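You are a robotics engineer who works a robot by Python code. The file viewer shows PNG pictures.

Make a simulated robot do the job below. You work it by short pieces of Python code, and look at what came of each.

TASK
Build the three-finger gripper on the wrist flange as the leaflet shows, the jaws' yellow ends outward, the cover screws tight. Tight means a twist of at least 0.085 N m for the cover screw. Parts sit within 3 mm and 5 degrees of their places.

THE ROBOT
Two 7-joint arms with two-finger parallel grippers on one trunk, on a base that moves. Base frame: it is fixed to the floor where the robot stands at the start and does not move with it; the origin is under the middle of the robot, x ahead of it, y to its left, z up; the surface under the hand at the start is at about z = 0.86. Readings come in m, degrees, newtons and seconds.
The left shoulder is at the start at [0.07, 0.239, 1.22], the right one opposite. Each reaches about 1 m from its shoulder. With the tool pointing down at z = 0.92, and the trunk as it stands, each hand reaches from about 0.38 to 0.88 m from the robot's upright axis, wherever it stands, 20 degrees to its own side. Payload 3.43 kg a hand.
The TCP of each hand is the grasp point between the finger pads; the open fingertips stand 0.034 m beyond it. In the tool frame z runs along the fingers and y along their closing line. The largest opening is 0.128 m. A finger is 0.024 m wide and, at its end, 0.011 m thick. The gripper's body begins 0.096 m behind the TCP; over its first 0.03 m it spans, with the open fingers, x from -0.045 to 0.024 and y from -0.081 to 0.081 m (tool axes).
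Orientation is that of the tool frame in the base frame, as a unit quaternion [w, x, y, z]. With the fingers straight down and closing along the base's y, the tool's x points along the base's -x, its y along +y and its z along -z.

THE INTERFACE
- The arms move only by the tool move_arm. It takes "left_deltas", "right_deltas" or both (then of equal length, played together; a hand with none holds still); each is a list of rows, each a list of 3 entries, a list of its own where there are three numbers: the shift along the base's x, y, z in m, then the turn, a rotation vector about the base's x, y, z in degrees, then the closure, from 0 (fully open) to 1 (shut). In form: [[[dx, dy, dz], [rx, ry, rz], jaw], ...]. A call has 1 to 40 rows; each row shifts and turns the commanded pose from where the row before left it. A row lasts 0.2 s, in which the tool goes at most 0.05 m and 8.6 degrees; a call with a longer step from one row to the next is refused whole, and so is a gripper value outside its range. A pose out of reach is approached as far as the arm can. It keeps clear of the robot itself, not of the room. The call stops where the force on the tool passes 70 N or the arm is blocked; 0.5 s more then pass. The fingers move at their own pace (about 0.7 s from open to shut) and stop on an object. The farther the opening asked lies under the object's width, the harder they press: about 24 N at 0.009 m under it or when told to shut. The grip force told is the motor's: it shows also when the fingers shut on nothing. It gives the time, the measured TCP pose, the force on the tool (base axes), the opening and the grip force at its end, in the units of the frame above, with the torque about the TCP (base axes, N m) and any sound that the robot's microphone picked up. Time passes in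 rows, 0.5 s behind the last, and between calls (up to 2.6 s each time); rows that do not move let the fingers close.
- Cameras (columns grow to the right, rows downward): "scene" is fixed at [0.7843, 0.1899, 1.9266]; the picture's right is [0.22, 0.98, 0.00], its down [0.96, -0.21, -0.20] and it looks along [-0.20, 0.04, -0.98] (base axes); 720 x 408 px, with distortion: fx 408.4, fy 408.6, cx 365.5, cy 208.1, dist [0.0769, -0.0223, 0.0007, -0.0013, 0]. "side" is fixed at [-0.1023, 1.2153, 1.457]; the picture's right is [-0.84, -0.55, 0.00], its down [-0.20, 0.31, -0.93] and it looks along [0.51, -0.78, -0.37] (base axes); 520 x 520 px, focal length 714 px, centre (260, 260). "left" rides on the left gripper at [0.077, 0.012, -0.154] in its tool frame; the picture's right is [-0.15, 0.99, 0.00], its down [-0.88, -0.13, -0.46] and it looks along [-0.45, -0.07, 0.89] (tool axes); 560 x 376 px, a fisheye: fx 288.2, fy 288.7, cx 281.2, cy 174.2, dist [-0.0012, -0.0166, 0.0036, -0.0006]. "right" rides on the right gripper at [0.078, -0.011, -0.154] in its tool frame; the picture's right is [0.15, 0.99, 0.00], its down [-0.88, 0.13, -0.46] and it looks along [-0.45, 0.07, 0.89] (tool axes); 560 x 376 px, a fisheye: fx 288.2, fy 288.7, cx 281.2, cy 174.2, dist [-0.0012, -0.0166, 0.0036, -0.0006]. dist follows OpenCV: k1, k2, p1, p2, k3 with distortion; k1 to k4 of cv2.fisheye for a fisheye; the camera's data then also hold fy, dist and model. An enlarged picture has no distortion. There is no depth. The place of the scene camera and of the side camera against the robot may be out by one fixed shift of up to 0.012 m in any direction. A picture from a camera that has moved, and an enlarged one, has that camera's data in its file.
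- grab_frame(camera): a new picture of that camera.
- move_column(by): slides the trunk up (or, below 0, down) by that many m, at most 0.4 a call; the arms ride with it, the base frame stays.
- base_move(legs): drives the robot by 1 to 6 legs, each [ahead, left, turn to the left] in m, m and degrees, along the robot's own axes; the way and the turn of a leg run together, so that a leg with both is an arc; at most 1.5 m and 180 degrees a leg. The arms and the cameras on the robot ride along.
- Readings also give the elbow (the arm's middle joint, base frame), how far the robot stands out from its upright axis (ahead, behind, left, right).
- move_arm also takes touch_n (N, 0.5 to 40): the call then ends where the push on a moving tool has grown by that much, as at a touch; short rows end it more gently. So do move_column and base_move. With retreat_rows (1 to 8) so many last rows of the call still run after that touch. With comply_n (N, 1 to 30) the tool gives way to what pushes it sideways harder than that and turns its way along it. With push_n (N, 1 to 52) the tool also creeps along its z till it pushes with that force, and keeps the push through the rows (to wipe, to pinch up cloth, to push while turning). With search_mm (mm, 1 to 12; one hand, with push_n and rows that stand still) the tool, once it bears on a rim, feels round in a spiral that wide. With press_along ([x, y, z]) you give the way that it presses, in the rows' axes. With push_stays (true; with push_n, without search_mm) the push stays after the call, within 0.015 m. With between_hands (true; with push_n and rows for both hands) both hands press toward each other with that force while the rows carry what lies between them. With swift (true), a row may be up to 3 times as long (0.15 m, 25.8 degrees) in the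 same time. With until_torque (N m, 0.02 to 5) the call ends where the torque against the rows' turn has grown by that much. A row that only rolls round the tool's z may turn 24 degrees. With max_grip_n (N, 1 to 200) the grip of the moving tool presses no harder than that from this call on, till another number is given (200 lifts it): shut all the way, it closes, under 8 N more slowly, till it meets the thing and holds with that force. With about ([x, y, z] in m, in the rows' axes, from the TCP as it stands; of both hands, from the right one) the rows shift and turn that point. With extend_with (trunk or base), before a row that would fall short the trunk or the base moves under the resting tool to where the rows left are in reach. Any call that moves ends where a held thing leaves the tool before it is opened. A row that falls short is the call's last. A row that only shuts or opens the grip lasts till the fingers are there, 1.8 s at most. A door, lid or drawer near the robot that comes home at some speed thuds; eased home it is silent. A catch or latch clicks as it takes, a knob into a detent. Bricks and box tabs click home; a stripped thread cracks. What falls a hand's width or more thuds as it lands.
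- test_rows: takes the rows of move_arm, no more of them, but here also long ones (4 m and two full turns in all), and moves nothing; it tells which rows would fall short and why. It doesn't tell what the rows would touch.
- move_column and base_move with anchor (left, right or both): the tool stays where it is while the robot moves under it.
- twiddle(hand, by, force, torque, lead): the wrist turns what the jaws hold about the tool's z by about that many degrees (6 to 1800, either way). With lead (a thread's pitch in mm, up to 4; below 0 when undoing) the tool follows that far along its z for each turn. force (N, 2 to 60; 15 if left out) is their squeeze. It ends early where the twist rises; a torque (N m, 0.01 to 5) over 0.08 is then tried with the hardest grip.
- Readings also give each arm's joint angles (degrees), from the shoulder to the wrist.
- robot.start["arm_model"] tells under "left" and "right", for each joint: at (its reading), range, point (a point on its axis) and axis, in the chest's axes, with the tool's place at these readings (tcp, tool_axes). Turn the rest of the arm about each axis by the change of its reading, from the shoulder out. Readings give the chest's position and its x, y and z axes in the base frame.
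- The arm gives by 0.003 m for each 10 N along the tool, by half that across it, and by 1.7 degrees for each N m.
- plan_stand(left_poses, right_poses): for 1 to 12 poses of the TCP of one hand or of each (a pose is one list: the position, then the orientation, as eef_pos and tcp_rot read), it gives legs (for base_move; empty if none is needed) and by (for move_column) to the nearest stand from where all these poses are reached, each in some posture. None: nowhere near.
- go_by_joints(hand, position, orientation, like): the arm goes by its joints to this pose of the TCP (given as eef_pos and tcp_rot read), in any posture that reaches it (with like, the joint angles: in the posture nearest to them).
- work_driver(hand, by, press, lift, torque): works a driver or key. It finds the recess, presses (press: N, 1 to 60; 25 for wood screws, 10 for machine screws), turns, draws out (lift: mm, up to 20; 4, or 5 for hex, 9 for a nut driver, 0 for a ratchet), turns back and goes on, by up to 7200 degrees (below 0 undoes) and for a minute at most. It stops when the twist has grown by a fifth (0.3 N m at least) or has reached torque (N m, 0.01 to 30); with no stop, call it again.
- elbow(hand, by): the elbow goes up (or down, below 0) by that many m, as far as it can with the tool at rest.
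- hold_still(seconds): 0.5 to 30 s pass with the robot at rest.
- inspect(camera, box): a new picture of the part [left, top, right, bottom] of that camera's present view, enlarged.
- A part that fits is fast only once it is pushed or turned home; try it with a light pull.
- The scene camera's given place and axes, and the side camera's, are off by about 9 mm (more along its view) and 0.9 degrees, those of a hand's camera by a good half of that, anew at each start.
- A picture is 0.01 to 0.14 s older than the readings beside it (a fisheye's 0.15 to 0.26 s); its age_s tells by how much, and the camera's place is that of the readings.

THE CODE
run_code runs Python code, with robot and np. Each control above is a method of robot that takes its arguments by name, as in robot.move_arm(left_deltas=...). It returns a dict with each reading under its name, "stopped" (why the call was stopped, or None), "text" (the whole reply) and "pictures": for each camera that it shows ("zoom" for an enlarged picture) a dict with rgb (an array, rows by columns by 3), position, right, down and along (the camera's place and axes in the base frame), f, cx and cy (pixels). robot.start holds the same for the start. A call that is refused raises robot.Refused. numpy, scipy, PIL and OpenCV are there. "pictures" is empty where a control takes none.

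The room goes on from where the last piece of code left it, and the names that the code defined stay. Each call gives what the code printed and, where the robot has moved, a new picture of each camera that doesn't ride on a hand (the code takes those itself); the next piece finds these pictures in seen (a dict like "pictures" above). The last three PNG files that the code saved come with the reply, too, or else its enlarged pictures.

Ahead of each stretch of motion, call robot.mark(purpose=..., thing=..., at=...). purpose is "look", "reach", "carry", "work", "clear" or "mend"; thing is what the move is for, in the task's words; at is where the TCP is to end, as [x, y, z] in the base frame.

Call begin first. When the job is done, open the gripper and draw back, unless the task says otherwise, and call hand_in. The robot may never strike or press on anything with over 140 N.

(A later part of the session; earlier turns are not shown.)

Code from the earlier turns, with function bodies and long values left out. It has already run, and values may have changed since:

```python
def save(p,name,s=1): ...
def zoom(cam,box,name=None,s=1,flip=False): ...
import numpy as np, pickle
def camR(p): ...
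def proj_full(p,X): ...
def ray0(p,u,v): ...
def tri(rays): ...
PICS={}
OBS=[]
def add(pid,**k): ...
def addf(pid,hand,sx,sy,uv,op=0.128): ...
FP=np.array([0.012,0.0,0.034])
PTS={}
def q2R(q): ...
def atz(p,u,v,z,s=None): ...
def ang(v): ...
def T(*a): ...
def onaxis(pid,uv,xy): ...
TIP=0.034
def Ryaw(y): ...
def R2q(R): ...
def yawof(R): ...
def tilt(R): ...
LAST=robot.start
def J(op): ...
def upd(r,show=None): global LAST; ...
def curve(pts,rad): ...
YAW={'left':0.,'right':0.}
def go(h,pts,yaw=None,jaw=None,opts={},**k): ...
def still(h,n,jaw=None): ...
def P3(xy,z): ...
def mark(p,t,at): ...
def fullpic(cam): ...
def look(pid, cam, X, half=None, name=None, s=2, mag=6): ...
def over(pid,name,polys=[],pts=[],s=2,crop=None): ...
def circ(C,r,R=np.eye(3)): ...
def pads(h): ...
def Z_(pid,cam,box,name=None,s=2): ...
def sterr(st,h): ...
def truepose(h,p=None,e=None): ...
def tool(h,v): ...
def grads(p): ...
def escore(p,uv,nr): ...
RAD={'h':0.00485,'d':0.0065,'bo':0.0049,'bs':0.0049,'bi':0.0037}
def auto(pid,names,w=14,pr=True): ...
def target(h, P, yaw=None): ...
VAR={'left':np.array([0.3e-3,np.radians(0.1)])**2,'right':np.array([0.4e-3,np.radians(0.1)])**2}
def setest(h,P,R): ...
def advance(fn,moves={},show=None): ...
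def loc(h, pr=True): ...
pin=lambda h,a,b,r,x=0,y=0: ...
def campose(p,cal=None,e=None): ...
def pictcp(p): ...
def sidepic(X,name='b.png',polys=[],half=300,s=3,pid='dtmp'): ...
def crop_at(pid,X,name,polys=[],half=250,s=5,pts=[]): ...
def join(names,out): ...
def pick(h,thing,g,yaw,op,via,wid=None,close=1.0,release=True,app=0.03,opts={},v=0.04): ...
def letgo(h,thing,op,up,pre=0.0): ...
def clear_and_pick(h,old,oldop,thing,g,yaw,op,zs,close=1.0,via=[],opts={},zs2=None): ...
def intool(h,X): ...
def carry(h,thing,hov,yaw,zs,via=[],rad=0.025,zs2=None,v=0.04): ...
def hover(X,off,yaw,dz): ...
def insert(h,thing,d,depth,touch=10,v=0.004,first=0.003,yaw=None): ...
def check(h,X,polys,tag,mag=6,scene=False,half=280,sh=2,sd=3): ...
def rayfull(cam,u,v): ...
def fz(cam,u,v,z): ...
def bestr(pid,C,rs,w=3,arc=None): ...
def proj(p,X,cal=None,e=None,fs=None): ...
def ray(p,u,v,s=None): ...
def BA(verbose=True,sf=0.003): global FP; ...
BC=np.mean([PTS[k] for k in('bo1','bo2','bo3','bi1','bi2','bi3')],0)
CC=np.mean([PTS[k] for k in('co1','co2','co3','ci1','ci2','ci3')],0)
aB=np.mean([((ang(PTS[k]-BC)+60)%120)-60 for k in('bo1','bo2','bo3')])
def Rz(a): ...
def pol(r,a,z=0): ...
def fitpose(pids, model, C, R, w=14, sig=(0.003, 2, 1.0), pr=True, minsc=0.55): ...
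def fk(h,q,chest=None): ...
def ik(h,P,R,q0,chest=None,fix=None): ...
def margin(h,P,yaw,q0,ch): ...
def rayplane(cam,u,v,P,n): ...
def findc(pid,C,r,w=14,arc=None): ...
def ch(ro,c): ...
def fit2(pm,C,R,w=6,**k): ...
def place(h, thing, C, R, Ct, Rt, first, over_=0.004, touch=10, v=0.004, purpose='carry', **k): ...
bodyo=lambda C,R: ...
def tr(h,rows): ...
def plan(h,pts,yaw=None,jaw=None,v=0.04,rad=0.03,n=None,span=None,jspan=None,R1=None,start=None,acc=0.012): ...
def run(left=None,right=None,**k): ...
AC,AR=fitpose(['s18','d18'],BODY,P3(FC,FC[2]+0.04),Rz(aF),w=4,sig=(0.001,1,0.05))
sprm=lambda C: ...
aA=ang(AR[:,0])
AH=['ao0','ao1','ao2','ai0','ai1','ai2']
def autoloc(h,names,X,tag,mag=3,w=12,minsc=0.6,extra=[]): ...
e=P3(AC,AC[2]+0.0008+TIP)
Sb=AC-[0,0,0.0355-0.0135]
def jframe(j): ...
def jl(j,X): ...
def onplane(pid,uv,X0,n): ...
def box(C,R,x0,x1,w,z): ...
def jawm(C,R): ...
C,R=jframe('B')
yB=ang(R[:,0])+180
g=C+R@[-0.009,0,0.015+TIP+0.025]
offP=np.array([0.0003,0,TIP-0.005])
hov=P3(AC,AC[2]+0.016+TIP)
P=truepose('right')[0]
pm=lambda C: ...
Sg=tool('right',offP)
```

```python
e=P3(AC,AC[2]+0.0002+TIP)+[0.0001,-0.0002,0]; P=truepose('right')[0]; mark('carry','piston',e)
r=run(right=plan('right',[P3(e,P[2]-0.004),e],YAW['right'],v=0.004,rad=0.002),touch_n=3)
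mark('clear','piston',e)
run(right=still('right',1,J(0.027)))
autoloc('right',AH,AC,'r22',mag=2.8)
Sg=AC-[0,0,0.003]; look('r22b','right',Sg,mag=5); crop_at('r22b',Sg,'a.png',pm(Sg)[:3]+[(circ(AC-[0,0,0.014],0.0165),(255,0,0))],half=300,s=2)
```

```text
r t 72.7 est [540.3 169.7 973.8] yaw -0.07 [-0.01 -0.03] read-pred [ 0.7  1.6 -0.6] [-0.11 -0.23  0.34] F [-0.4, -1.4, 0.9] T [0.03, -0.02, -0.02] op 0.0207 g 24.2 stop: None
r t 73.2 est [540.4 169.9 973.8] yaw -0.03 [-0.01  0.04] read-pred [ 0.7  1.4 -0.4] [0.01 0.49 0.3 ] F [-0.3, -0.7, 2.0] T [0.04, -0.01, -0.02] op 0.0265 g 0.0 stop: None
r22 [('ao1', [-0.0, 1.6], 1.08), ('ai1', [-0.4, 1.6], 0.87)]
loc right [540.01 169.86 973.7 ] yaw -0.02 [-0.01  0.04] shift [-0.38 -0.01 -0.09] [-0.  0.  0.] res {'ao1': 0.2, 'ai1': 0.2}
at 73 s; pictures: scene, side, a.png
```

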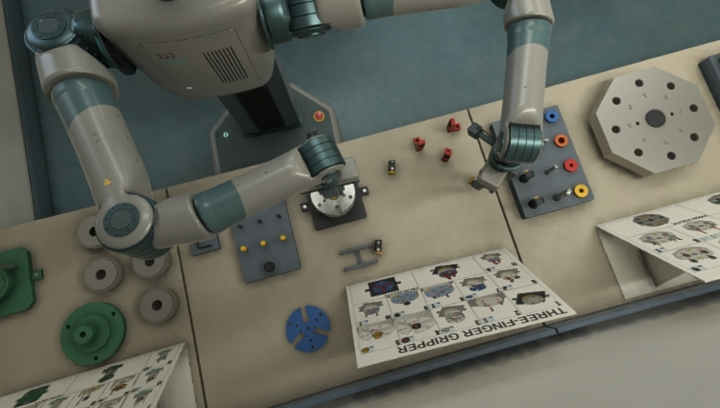

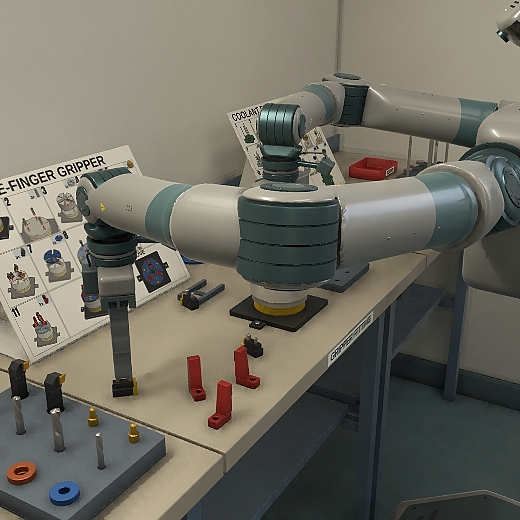

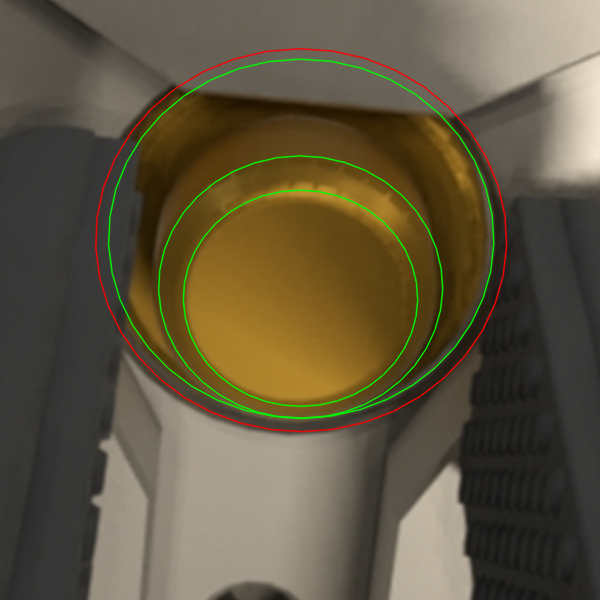

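```python
aC=np.mean([((ang(PTS[k]-CC)+60)%120)-60 for k in('co1','co2','co3')]); print(aC,CC)
P=truepose('right')[0]; g=P3(CC,CC[2]+0.012+TIP)
pick('right','cover',g,aC-60,0.128,[P3(P,0.995),P3(g,0.975)],close=None)
print(LAST['right_joint angles'])
RAD.update({'co':0.0046,'ci':0.0034,'cc':0.0046})
look('r23','right',CC,mag=2.8)
for k in('co1','ci1','cc','co2'): print(k,bestr('r23',PTS[k],np.arange(0.003,0.0052,0.0001),w=10))
over('r23','a.png',pads('right')+[circ(CC,0.055)],[PTS[k] for k in('co1','co2','co3','ci1','ci2','ci3','cc')])
```

```text
4.157646228257643 [0.8473 0.0386 0.866 ]
r t 76.5 est [848.4  37.9 913.1] yaw -55.65 [0. 0.] read-pred [ 1.3 -0.8  1.3] [-0.  -0.   0.3] F [0.7, -0.2, -0.1] T [0.03, 0.04, -0.02] op 0.1281 g 0.1 stop: None
[91.6, -6.2, -93.2, 44.1, -86.5, 88.6, -74.4]
co1 (np.float64(4.2), array([1.6, 1.4]), np.float64(1.05))
ci1 (np.float64(3.1), array([1.2, 1.8]), np.float64(1.11))
cc (np.float64(4.3), array([0.8, 0.8]), np.float64(0.96))
co2 (np.float64(4.3), array([0.6, 2.6]), np.float64(1.07))
at 76 s; pictures: scene, side, a.png
```

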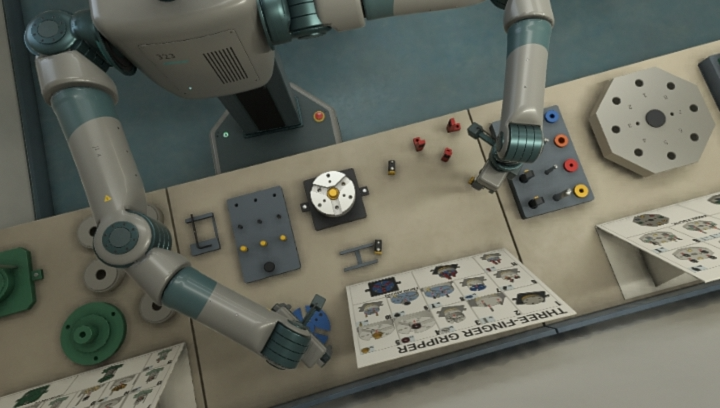

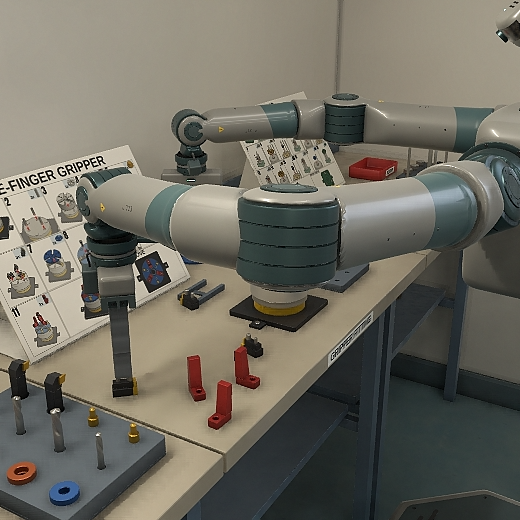

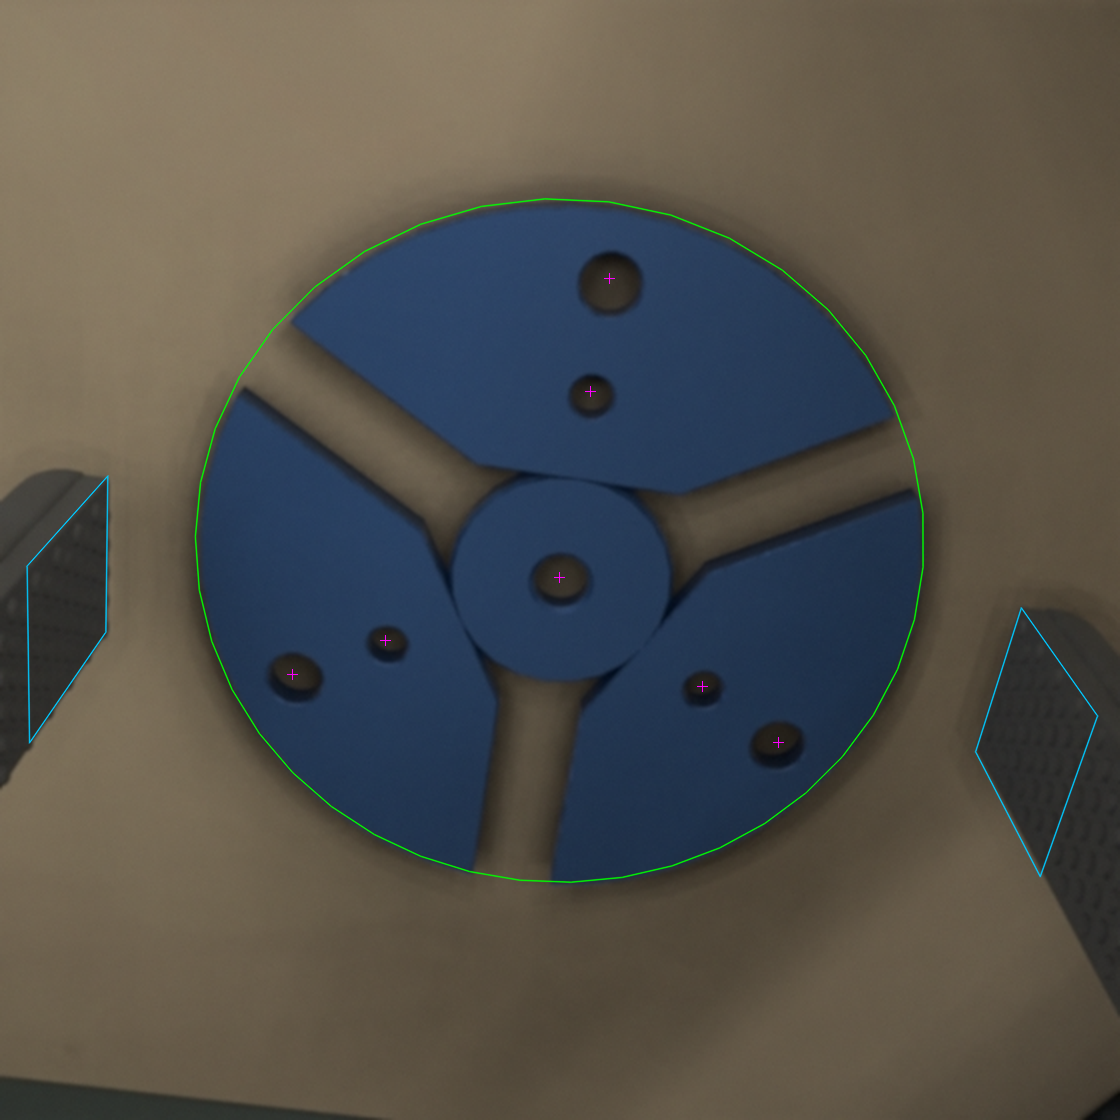

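```python
RAD.update({'co':0.0043,'ci':0.0031,'cc':0.0043})
auto('r23',['co1','co2','co3','ci1','ci2','ci3','cc'],w=6); loc('right')
g=P3(CC,0.8608+TIP); P=truepose('right')[0]; mark('reach','cover',g)
r=run(right=plan('right',[P3(g,P[2]-0.004),g],aC-60,0,v=0.005,rad=0.002),touch_n=3)
if r['stopped']: run(right=[[[0,0,0.0006],[0,0,0],0.0]])
run(right=still('right',1,1.0))
COV=[(pol(0.045,a+60),0.0043) for a in(0,120,240)]+[(pol(0.029,a+60),0.0031) for a in(0,120,240)]+[(np.zeros(3),0.0043)]
look('r24','right',CC,mag=2.8); C,R=fitpose(['r24'],COV,CC,Rz(aC-60),w=8)
P,Rt=truepose('right'); inhC=((C-P)@Rt,Rt.T@R); print('in hand',inhC[0]*1000)
w=np.array([0.67,-0.06,1.0]); mark('carry','cover',w)
run(right=plan('right',[P3(P,0.985),w],aA,rad=0.04,span=(1,2),v=0.03))
P,Rt=truepose('right'); look('r25','right',P+Rt@inhC[0],mag=2.8); C,R=fitpose(['r25'],COV,P+Rt@inhC[0],Rt@inhC[1],w=8,sig=(0.003,2,3)); print('in hand',(C-P)@Rt*1000)
over('r25','a.png',[circ(C,0.055,R)],s=1)
```

```text
r23 [('co1', [1.6, 1.4], np.float64(1.05)), ('co2', [0.6, 2.6], np.float64(1.07)), ('co3', [-0.4, 1.2], np.float64(1.03)), ('ci1', [1.2, 1.8], np.float64(1.11)), ('ci2', [0.6, 2.4], np.float64(1.1)), ('ci3', [0.2, 1.2], np.float64(1.04)), ('cc', [0.8, 0.8], np.float64(0.96))]
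loc right [847.65  38.42 913.93] yaw -55.66 [0.02 0.  ] shift [-0.74  0.48  0.86] [ 0.02  0.   -0.  ] res {'co1': 0.3, 'co2': 0.0, 'co3': 0.5, 'ci1': 0.4, 'ci2': 0.2, 'ci3': 0.1, 'cc': 0.8}
r t 78.4 est [848.3  37.9 893.7] yaw -55.58 [0.04 0.07] read-pred [0. 0. 0.] [0.03 0.1  0.12] F [0.3, 0.7, -0.7] T [-0.02, 0.0, -0.02] op 0.1281 g 0.0 stop: stopped in row 5 (right hand): the force on the tool changed by as much as was asked; the commanded pose now lies on the row's line, as far along as the tool got
   >> stopped in row 5 (right hand): the force on the tool changed by as much as was asked; the commanded pose now lies on the row's line, as far along as the tool got
r t 79.0 est [848.2  38.  894.5] yaw -55.77 [0.07 0.12] read-pred [-0.2  0.3  0.4] [ 0.06  0.13 -0.47] F [0.4, 0.1, 1.1] T [0.04, 0.01, 0.04] op 0.1281 g 0.1 stop: None
r t 80.0 est [848.1  38.2 894.6] yaw -55.83 [0.05 0.16] read-pred [-0.2  0.5  0.3] [-0.06  0.13 -0.18] F [0.0, 0.2, -0.1] T [0.03, -0.08, 0.01] op 0.1089 g 23.8 stop: None
fit [848.15  38.2  864.83] yaw -55.64 zaxis [-0.26  0.68] res [(0, 0.3), (1, 0.1), (2, 0.2), (3, 0.1), (4, 0.2), (5, 0.1), (6, 1.1)]
in hand [-0.0834  0.0664 29.775 ]
r t 83.5 est [669.9 -60.  999.3] yaw 3.16 [ 0.07 -0.14] read-pred [-0.1  0.  -0.9] [ 0.12 -0.23  0.11] F [-0.4, 0.1, -0.6] T [0.02, 0.03, 0.0] op 0.1089 g 24.0 stop: None
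fit [670.12 -59.74 969.84] yaw 3.40 zaxis [-0.16 -0.01] res [(0, 0.2), (1, 0.4), (2, 0.2), (3, 0.3), (4, 0.1), (5, 0.1), (6, 1.1)]
in hand [-0.1376  0.2149 29.4999]
at 83 s; pictures: scene, side, a.png
```

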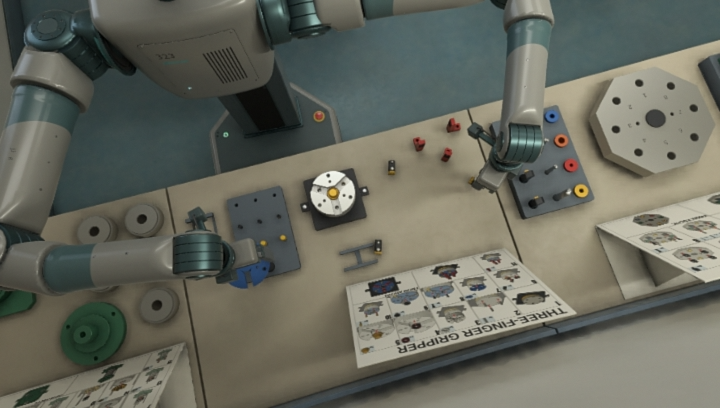

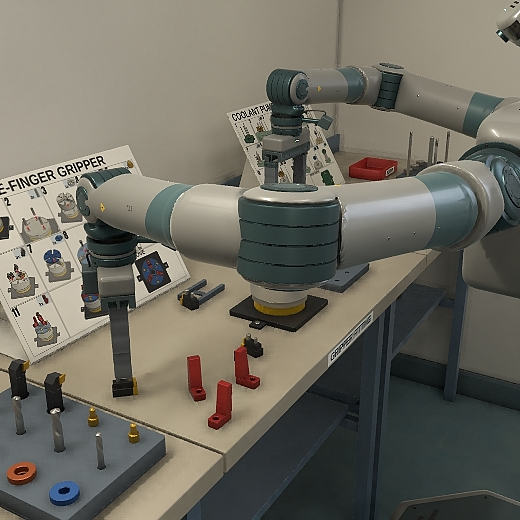

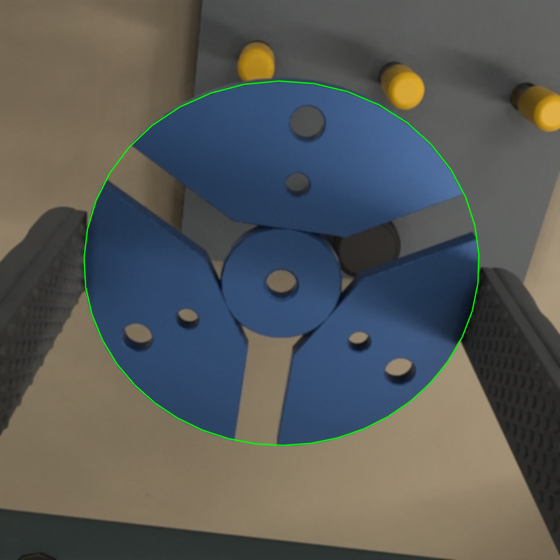

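```python
RAD.update({'jAb':0.0028,'jBb':0.0028,'jCb':0.0028,'jAs':0.0018,'jBs':0.0018,'jCs':0.0018})
C,R=jframe('B'); VAR['left'][0]=0.7e-3**2
autoloc('left',['jBb','jBs'],C+[0,0,0.02],'l26',mag=5,w=8)
def fingers(h):
    op=LAST[h+'_opening']
    return [(tool(h,[[-FP[0],s*(op/2+FP[1]),FP[2]],[FP[0],s*(op/2+FP[1]),FP[2]],[FP[0],s*(op/2+FP[1]+0.004),FP[2]],[-FP[0],s*(op/2+FP[1]+0.004),FP[2]]]),(255,128,0)) for s in(1,-1)]
crop_at('l26',C+R@[-0.009,0,0.02],'t1.png',jawm(C,R)+pads('left'),half=300,s=2)
sidepic(C+R@[-0.009,0,0.035],'t2.png',jawm(C,R)+pads('left'),half=330,s=2); join(['t1.png','t2.png'],'a.png')
```

```text
l26 [('jBb', [3.4, 1.4], 1.07), ('jBs', [1.0, 1.4], 1.22)]
loc left [581.91 545.15 934.44] yaw 47.02 [-0.25 -0.02] shift [ 0.04 -0.4  -0.01] [-0.01  0.    0.12] res {'jBb': 1.0, 'jBs': 1.0}
at 83 s; pictures: a.png
```

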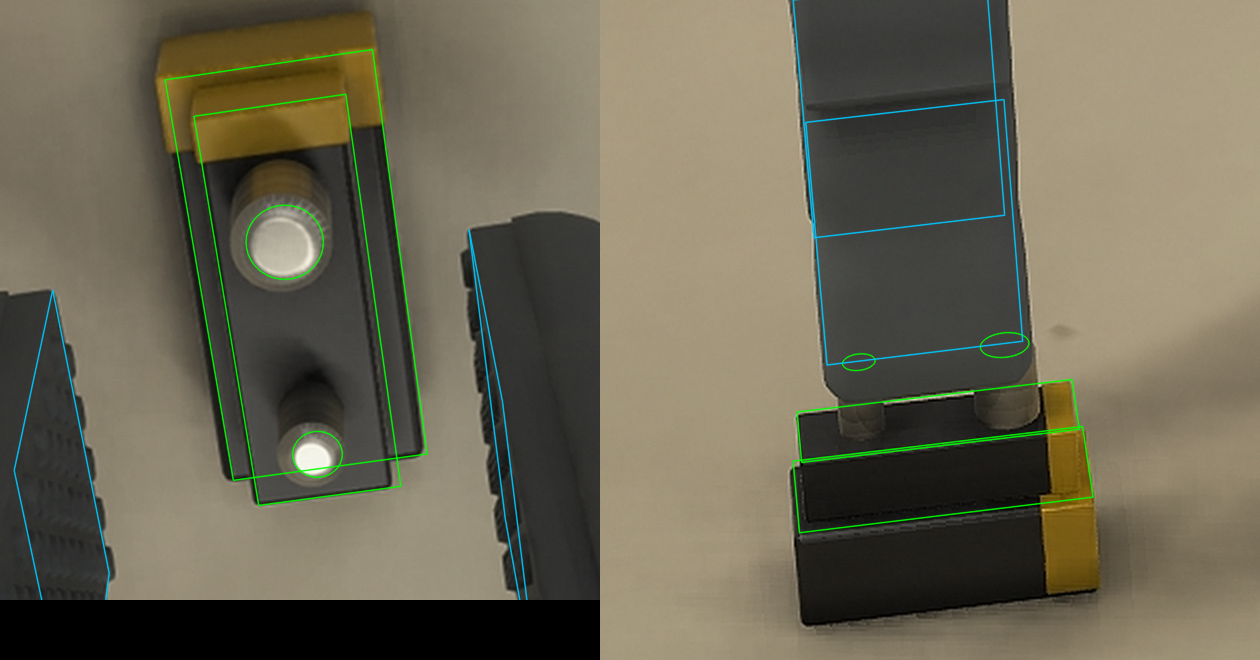

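```python
def jawfit(pid,C,R,w=6):
    # jaw pose (x, y, yaw) from the tops of its two pins, at a known height
    X=[]
    for m,r in(([0,0,0.0317],0.0027),([-0.018,0,0.0317],0.0016)):
        W=C+R@m; c,b,s=findc(pid,W,r,w); X.append(atz(pid,c[0],c[1],W[2],s=1))
    return X
def jaw_go(j,slot,yplace,tag):
    C,R=jframe(j); yg=YAW['left']+((ang(R[:,0])-YAW['left']+90)%180-90)
    g=C+R@[-0.009,0,0.0153+TIP]; P=truepose('left')[0]; mark('reach','jaw',g)
    run(left=plan('left',[P3(g,P[2]-0.008),g],yg,J(0.024),v=0.012,rad=0.004,span=(0,1))+still('left',1,1.0))
    sgn=1 if abs((ang(R[:,0])-yg+180)%360-180)<90 else -1   # 1: yellow end away from the camera
    Rin=Ryaw(0).T@Rz(0 if sgn==1 else 180); Cin=np.array([-0.009*sgn,0,0.0153+TIP])
    Ct=AC+pol(0.045,slot,-0.014); hov=Ct+[0,0,0.018]-Ryaw(yplace)@Cin
    assert abs((ang((Ryaw(yplace)@Rin)[:,0])-slot+180)%360-180)<0.1
    carry('left','jaw',hov,yplace,hov[2]+0.022)
    autoloc('left',AH,AC,tag,mag=2.6)
    P,Rt=truepose('left'); C,R=P+Rt@Cin,Rt@Rin
    look(tag+'b','left',C+R@[-0.009,0,0.02],mag=5)
    X=jawfit(tag+'b',C,R,8); print('pins vs model',(X[0]-C-R@[0,0,0.0317])@R*1000,(X[1]-C-R@[-0.018,0,0.0317])@R*1000)
    sl=[(box(AC,Rz(slot),0.017,0.054,0.0095,0),(255,0,0))]
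    crop_at(tag+'b',C+R@[-0.009,0,0.015],'t1.png',jawm(C,R)+sl+pads('left'),half=330,s=2)
    sidepic(C+R@[-0.009,0,0.01],'t2.png',jawm(C,R)+[box(C,R,-0.027,0.0092,0.0086,0)]+sl+pads('left'),half=330,s=2); join(['t1.png','t2.png'],'a.png')
    print('jaw-target',(C-Ct)@Rz(slot)*1000,ang(R[:,0])-slot); return C,R,Ct
C,R,Ct=jaw_go('B',aA+120,aA-60,'l27')
```

```text
l t 85.1 est [580.1 545.3 909.4] yaw 46.86 [0.01 0.01] read-pred [ 1.   0.1 -1. ] [ 0.11  0.05 -0.11] F [-0.6, 0.3, 1.5] T [0.0, -0.01, 0.01] op 0.0113 g 23.8 stop: None
l t 89.7 est [521.1 201.1 992.9] yaw -56.96 [-0.31  0.17] read-pred [ 0.7  1.4 -0.1] [-0.4   0.22 -0.07] F [0.2, -0.4, -0.7] T [-0.03, 0.02, -0.01] op 0.0113 g 24.6 stop: None
l27 [('ao0', [2.2, -1.0], 1.07), ('ao1', [2.4, -2.4], 0.94), ('ao2', [1.0, -1.6], 0.61), ('ai2', [0.8, -1.6], 0.69)]
loc left [520.63 200.47 993.4 ] yaw -56.72 [-0.37  0.22] shift [-0.46 -0.63  0.48] [-0.06  0.05  0.24] res {'ao0': 0.3, 'ao1': 0.4, 'ao2': 0.1, 'ai2': 0.5}
pins vs model [ 0.3231  1.1698 -0.0067] [-1.4833 -1.0552  0.0022]
jaw-target [ 0.2603 -0.1272 18.3516] 0.18296367985458062
at 90 s; pictures: scene, side, a.png
```

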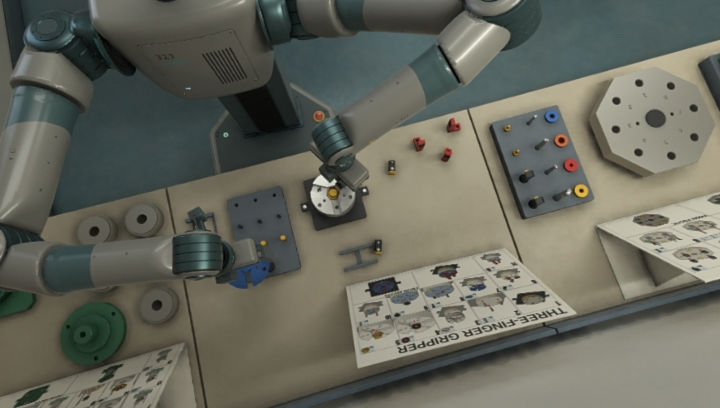

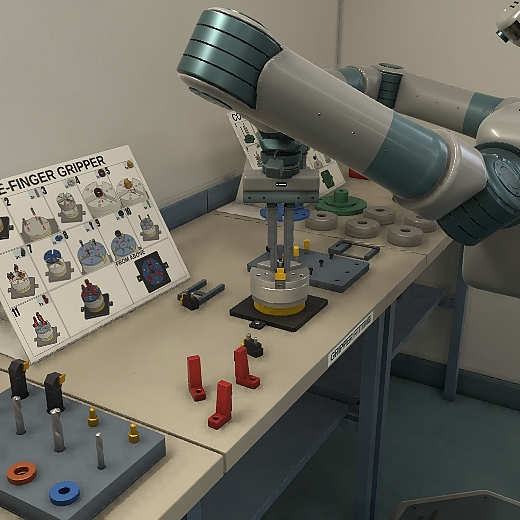

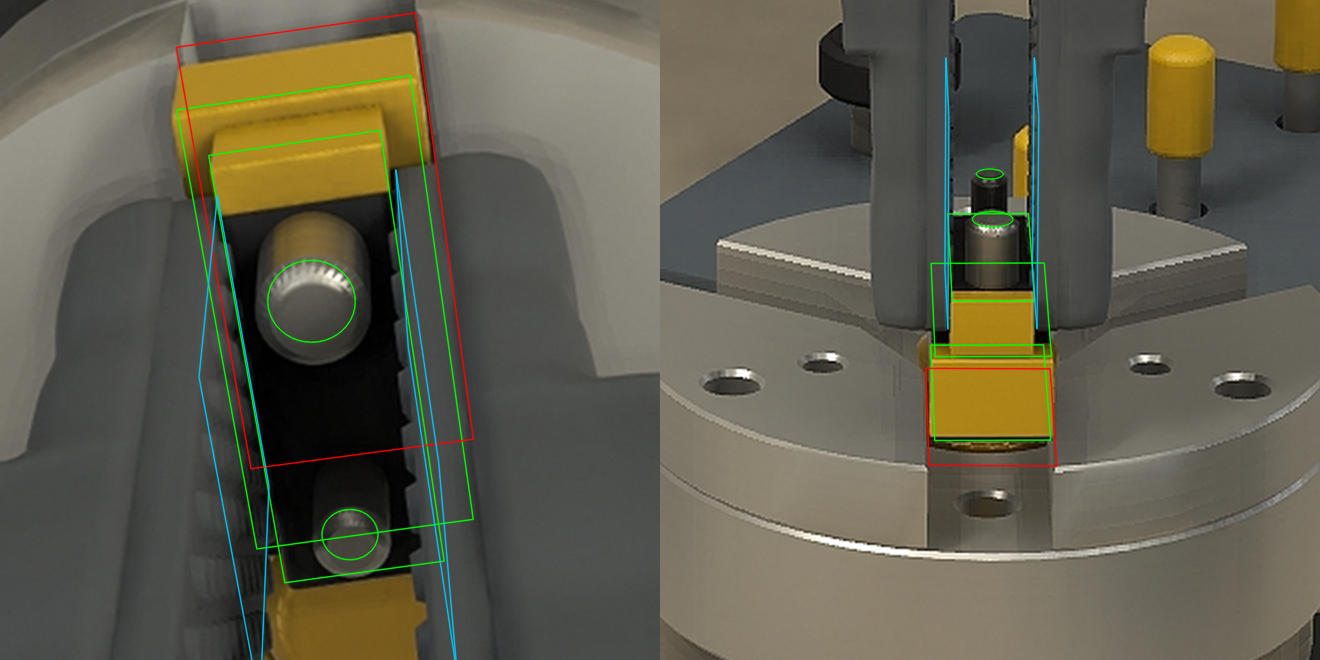

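```python
r=place('left','jaw',C+R@[-0.0002,0,0],R,Ct,Rz(aA+120),0.003,over_=0.004,touch=7)
def jaw_check(slot,tag,extra=[]):
    Cj=AC+pol(0.045,slot,-0.014); Rj=Rz(slot)
    sidepic(AC,'t2.png',jawm(Cj,Rj)+extra,half=380,s=2); return Cj,Rj
jaw_check(aA+120,'x'); join(['t2.png'],'a.png')
```

```text
l t 91.6 est [520.4 200.3 975.8] yaw -57.06 [ 0.03 -0.27] read-pred [0. 0. 0.] [ 0.61 -0.74 -0.51] F [-0.6, 0.4, 0.7] T [-0.04, -0.02, -0.01] op 0.0113 g 23.9 stop: stopped in row 6 (left hand): the force on the tool changed by as much as was asked; the commanded pose now lies on the row's line, as far along as the tool got
   >> stopped in row 6 (left hand): the force on the tool changed by as much as was asked; the commanded pose now lies on the row's line, as far along as the tool got
left to go [0.1 0.3 0.8]
at 92 s; pictures: scene, side, a.png
```

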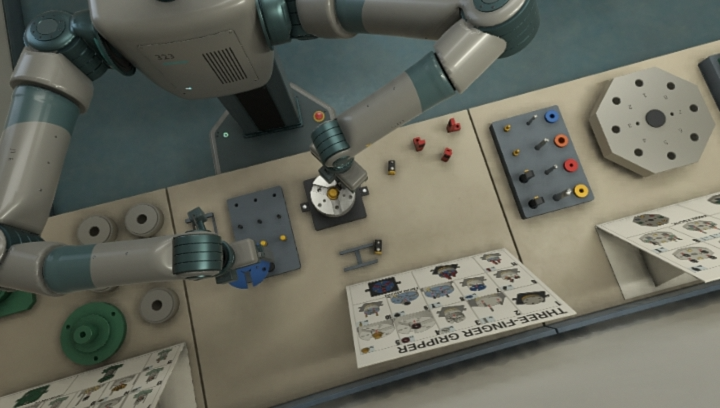

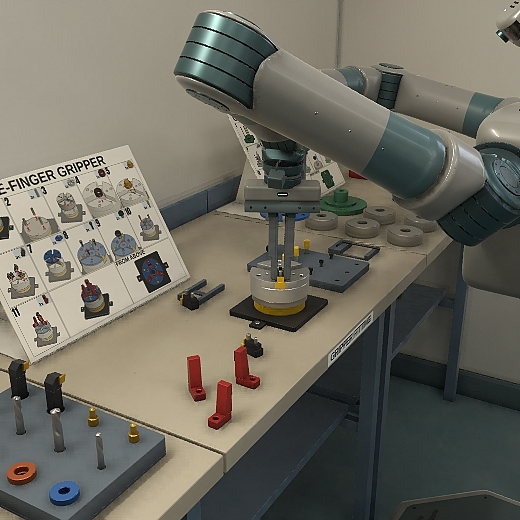

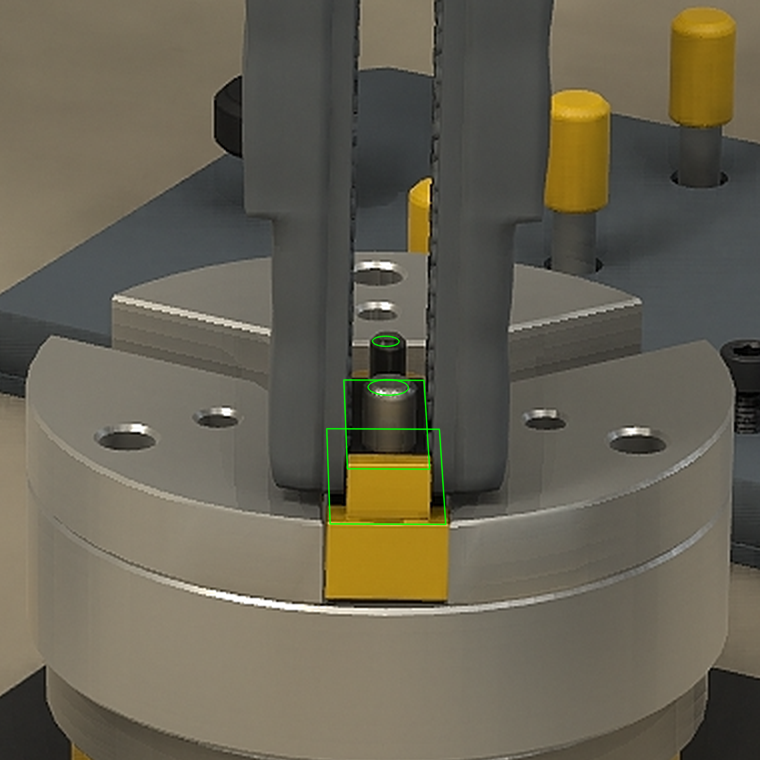

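```python
def to_jaw(j,tag):
    P=truepose('left')[0]; mark('clear','jaw',P3(P,1.005)); run(left=still('left',1,J(0.022)))
    C,R=jframe(j); g=C+R@[-0.009,0,0.0153+TIP+0.022]
    pick('left','jaw',g,ang(R[:,0]),0.028,[P3(P,1.012),P3(g,1.005)],close=None)
    autoloc('left',['j%sb'%j,'j%ss'%j],C+[0,0,0.02],tag,mag=5,w=16)
    crop_at(tag,C+R@[-0.009,0,0.02],'t1.png',jawm(C,R)+pads('left'),half=300,s=2)
    sidepic(C+R@[-0.009,0,0.03],'t2.png',jawm(C,R)+pads('left'),half=300,s=2); join(['t1.png','t2.png'],'a.png')
to_jaw('C','l28')
```

```text
l t 92.1 est [519.6 200.3 975.8] yaw -57.13 [ 0.08 -0.35] read-pred [-1.6 -0.1  0. ] [ 0.1  -0.19 -0.17] F [-1.0, -0.1, -0.7] T [-0.01, 0.02, 0.03] op 0.0223 g 0.2 stop: None
l t 95.2 est [687.6 253.  930.5] yaw -14.51 [-0.06  0.07] read-pred [-1.5 -0.4 -1.3] [-0.1   0.13 -0.18] F [0.3, -0.1, 0.1] T [-0.04, -0.03, -0.01] op 0.0286 g 0.1 stop: None
l28 [('jCb', [-9.4, -2.2], 0.67), ('jCs', [6.6, 4.2], 0.95)]
loc left [686.65 252.34 930.4 ] yaw -14.51 [-0.07  0.09] shift [-0.94 -0.66 -0.15] [-0.01  0.02  0.  ] res {'jCs': 0.1}
at 95 s; pictures: scene, side, a.png
```

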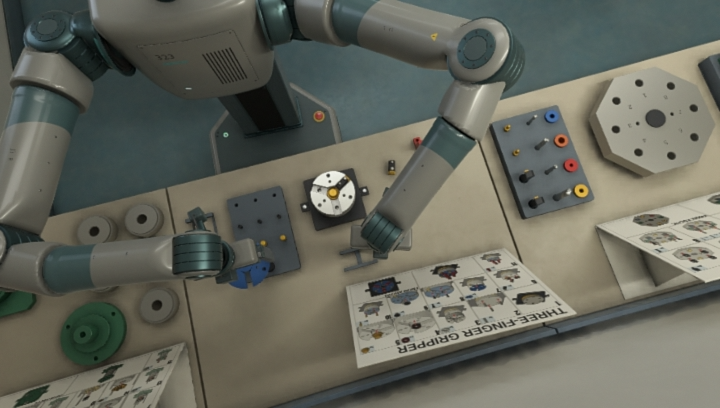

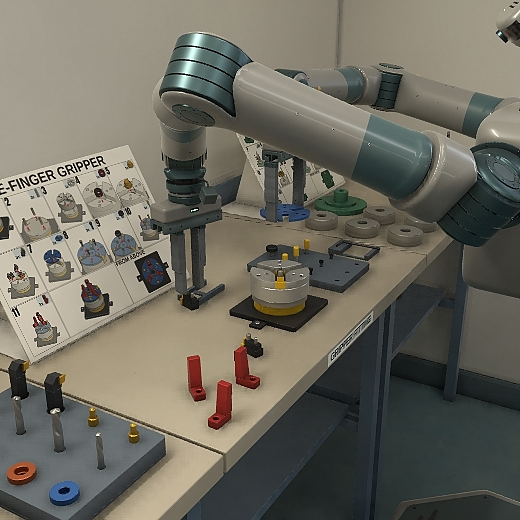

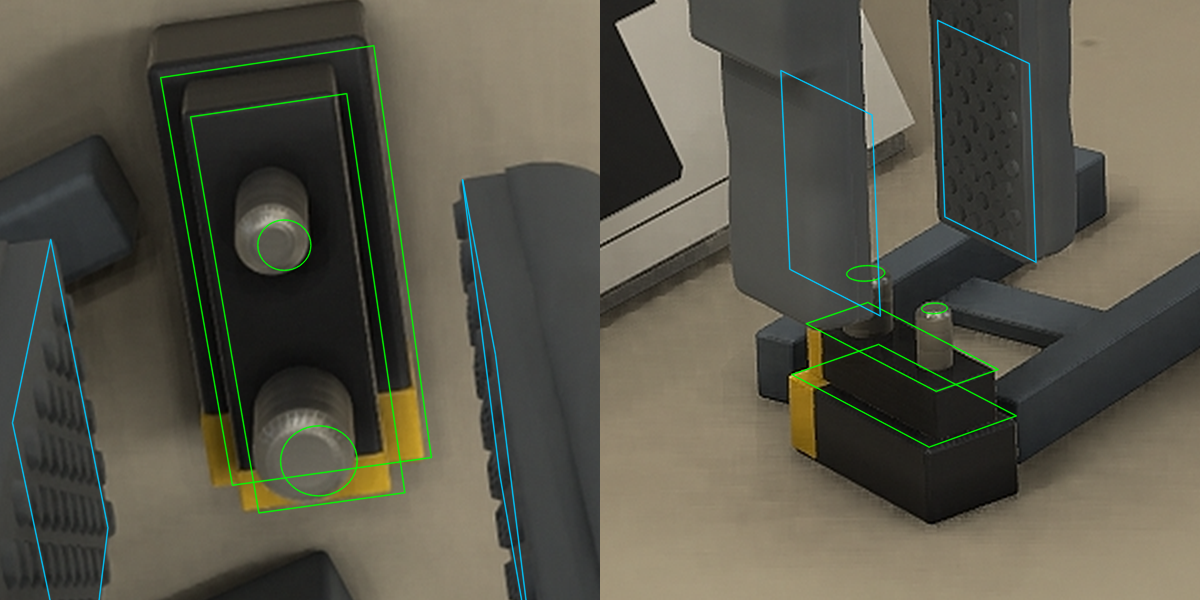

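```python
def manual(h,tag,X,half,s,**pts):
    c0=(proj(PICS[tag],X)*s).astype(int)-half
    OBS[:]=[o for o in OBS if not(o[0]==tag and o[1] in pts)]
    for k,uv in pts.items(): OBS.append((tag,k,(np.maximum(c0,0)+np.array(uv))/s))
    VAR[h][0]=1e-6; loc(h)
C,R=jframe('C'); manual('left','l28',C+R@[-0.009,0,0.02],300,2,jCs=(274,240),jCb=(304,456))
C,R,Ct=jaw_go('C',aA-120,aA-120,'l29')
```

```text
loc left [687.33 253.07 930.63] yaw -14.48 [-0.07  0.09] shift [0.68 0.73 0.23] [ 0.   -0.    0.02] res {'jCs': 1.0, 'jCb': 1.4}
l t 96.9 est [688.7 253.2 909.6] yaw -14.45 [0.03 0.03] read-pred [ 0.4 -0.5  0.5] [ 0.26  0.2  -0.29] F [0.4, 0.0, -0.3] T [0.0, 0.0, -0.02] op 0.0113 g 24.6 stop: None
l t 101.4 est [524.6 137.3 994.1] yaw -116.84 [0.1  0.15] read-pred [ 1.  -0.4  1.5] [0.14 0.22 0.08] F [0.9, -0.1, -1.8] T [0.01, 0.02, -0.02] op 0.0113 g 24.3 stop: None
l29 [('ao0', [-2.8, -3.0], 1.35), ('ao1', [-3.4, -4.4], 1.58), ('ao2', [-4.4, -2.4], 0.83), ('ai0', [-3.2, -3.2], 1.29), ('ai1', [-3.4, -4.2], 1.46), ('ai2', [-4.0, -2.8], 0.85)]
loc left [525.28 135.84 995.56] yaw -116.51 [0.09 0.16] shift [ 0.71 -1.45  1.42] [-0.    0.01  0.33] res {'ao0': 0.2, 'ao1': 0.4, 'ao2': 0.4, 'ai0': 0.1, 'ai1': 0.4, 'ai2': 0.1}
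pins vs model [-0.684  -0.2738 -0.001 ] [-0.2314  0.0357  0.0001]
jaw-target [ 0.8964  1.9818 20.538 ] 0.38791678843344357
at 101 s; pictures: scene, side, a.png
```

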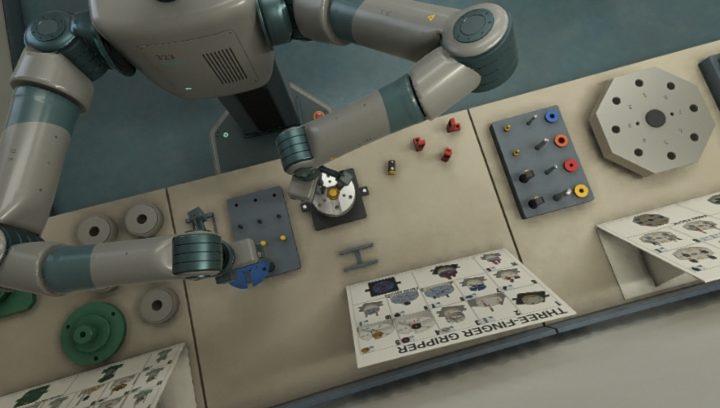

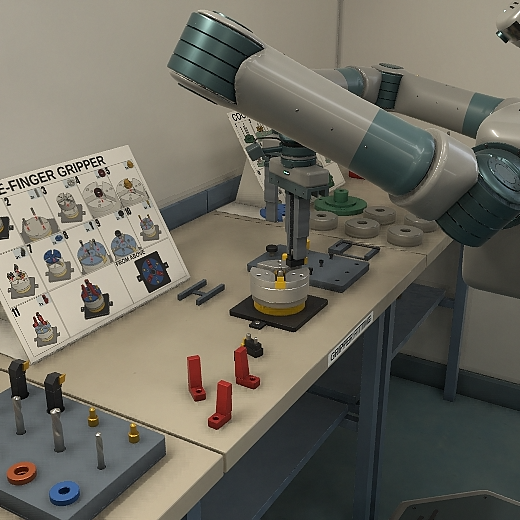

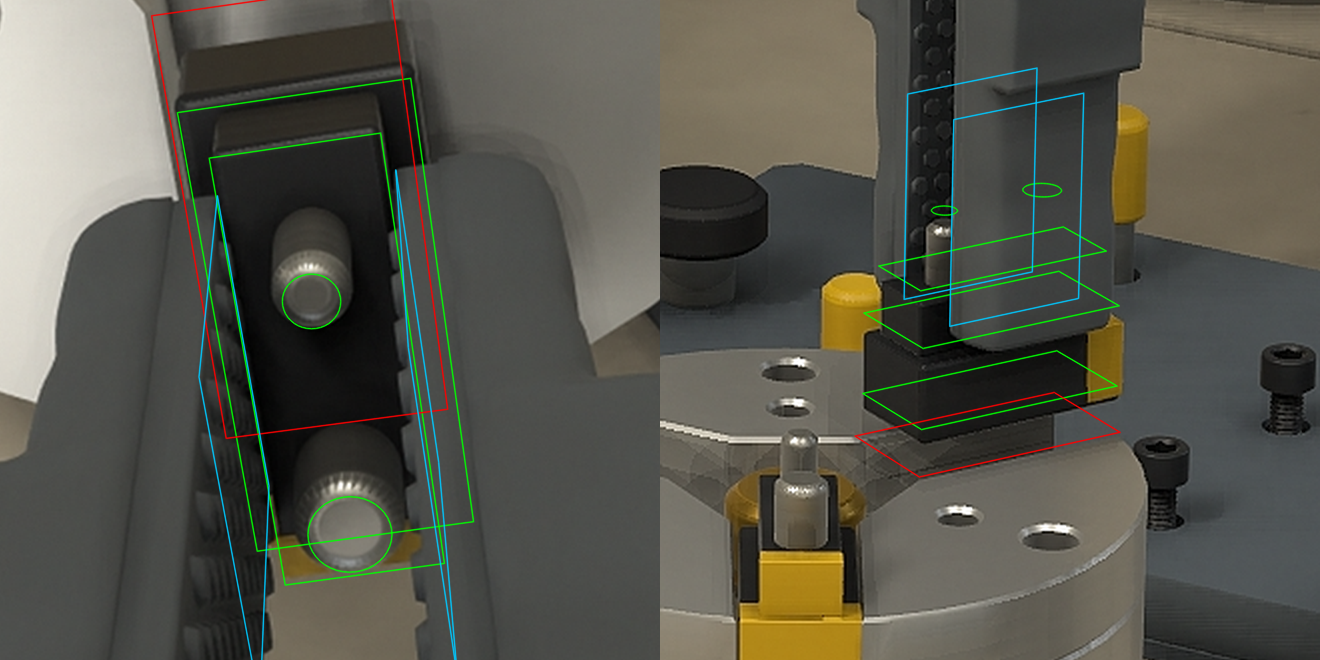

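```python
r=place('left','jaw',C+R@[0.0002,0,-0.002],R,Ct,Rz(aA-120),0.002,over_=0.004,touch=7)
jaw_check(aA-120,'x'); join(['t2.png'],'b.png')
zs=truepose('left')[0][2]
if zs<0.9775: to_jaw('A','l30')
```

```text
l t 103.4 est [524.5 138.4 975.5] yaw -117.05 [ 0.07 -0.01] read-pred [0. 0. 0.] [-0.03 -0.26 -0.81] F [-0.3, 0.2, 1.0] T [0.01, -0.02, -0.03] op 0.0113 g 24.1 stop: stopped in row 7 (left hand): the force on the tool changed by as much as was asked; the commanded pose now lies on the row's line, as far along as the tool got
   >> stopped in row 7 (left hand): the force on the tool changed by as much as was asked; the commanded pose now lies on the row's line, as far along as the tool got
left to go [ 0.6  0.6 -1.5]
l t 104.0 est [524.9 138.3 975.6] yaw -117.16 [ 0.07 -0.05] read-pred [ 0.9 -0.3  0.3] [-0.01 -0.09 -0.27] F [-0.3, 0.4, 0.7] T [0.0, -0.01, -0.06] op 0.0224 g 0.0 stop: None
l t 108.5 est [489.1 337.1 931.6] yaw -13.54 [0. 0.] read-pred [-0.8  1.3  0.1] [-0.   -0.   -0.05] F [-0.1, -0.1, -0.6] T [0.0, 0.02, 0.01] op 0.0273 g 0.0 stop: None
l30 [('jAb', [2.0, -5.8], 0.88), ('jAs', [8.4, -1.2], 0.89)]
loc left [488.8  335.86 931.59] yaw -13.53 [-0.03  0.01] shift [-0.3  -1.22  0.01] [-0.03  0.01  0.01] res {'jAs': 0.1}
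at 109 s; pictures: scene, side, b.png, a.png
```

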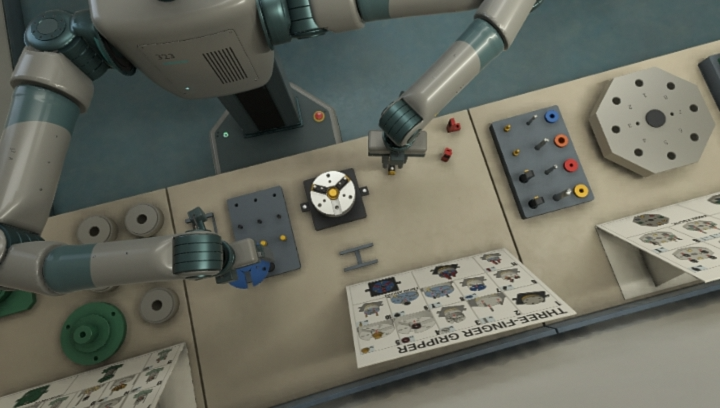

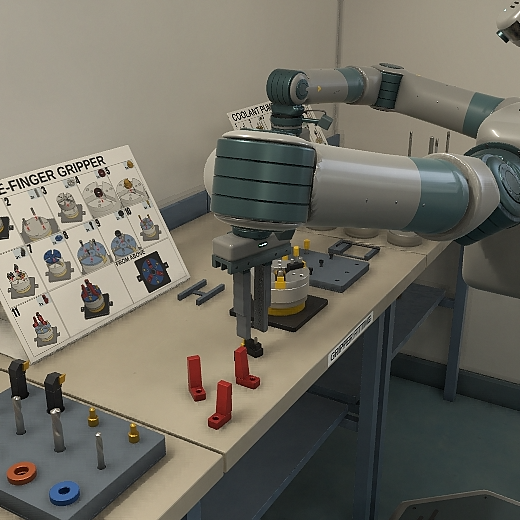

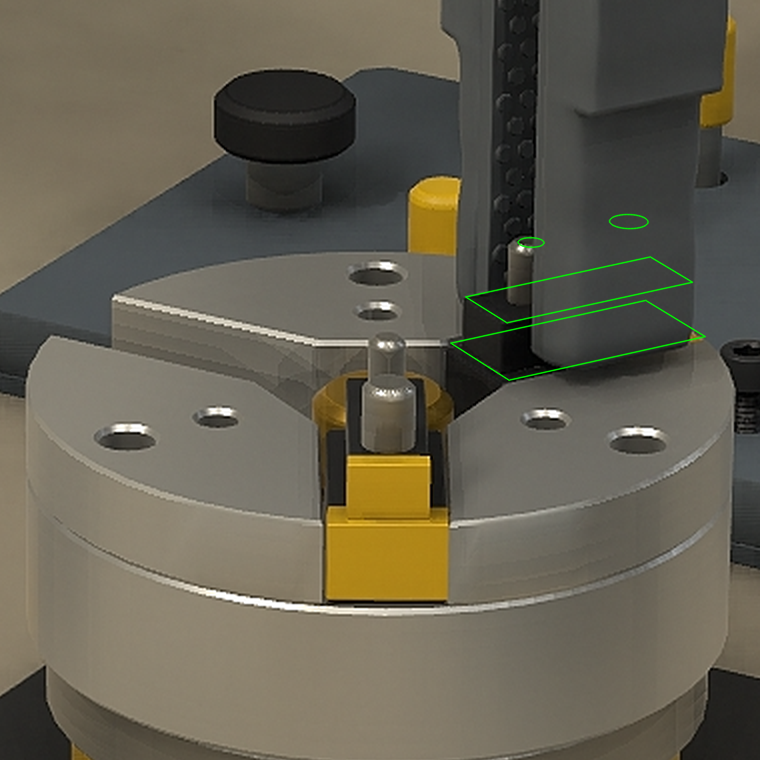

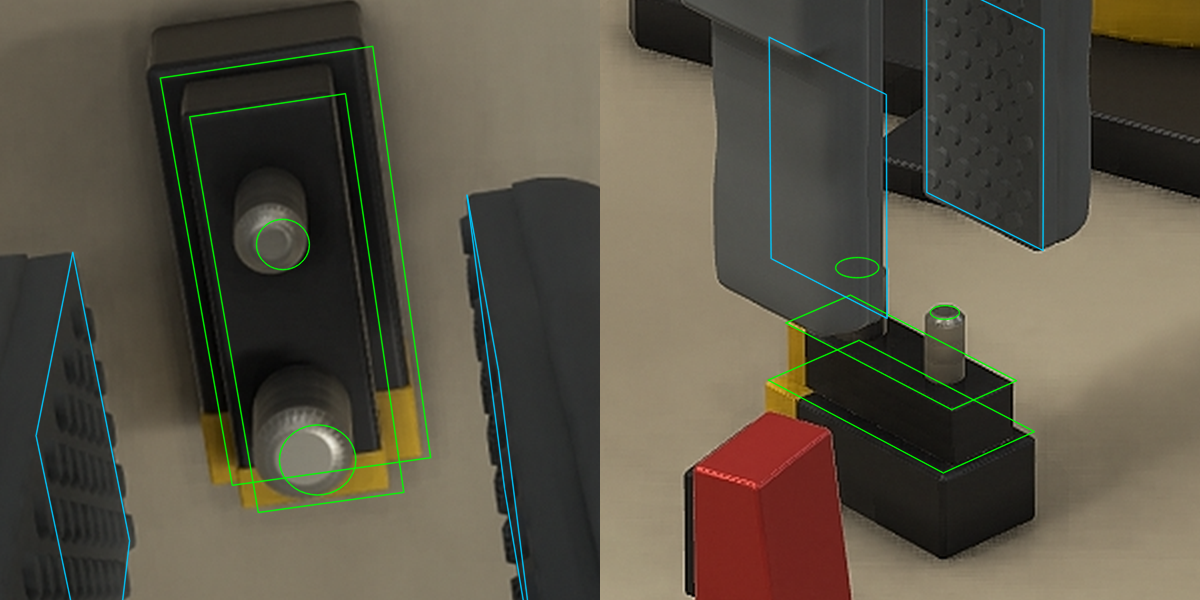

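```python
C,R=jframe('A'); manual('left','l30',C+R@[-0.009,0,0.02],300,2,jAs=(273,239),jAb=(303,454))
look('s30','scene',AC); JM=sum([jawm(AC+pol(0.045,aA+s,-0.014),Rz(aA+s)) for s in(120,-120)],[])
crop_at('s30',AC,'t1.png',JM+[(circ(AC+[0,0,0.006],0.0173),(0,200,255))],half=560,s=4)
print((proj(PICS['s30'],AC)*4).astype(int)-560)
crop_at('r23',CC,'t2.png',[circ(CC,0.017)]+[box(CC,Rz(aC+60),0.02,0.054,0.0065,0)],half=400,s=3); join(['t1.png','t2.png'],'a.png')
```

```text
loc left [489.49 336.57 931.93] yaw -13.51 [-0.02  0.01] shift [0.7  0.71 0.35] [ 0.   -0.    0.02] res {'jAs': 1.0, 'jAb': 1.4}
[862 250]
at 109 s; pictures: a.png
```

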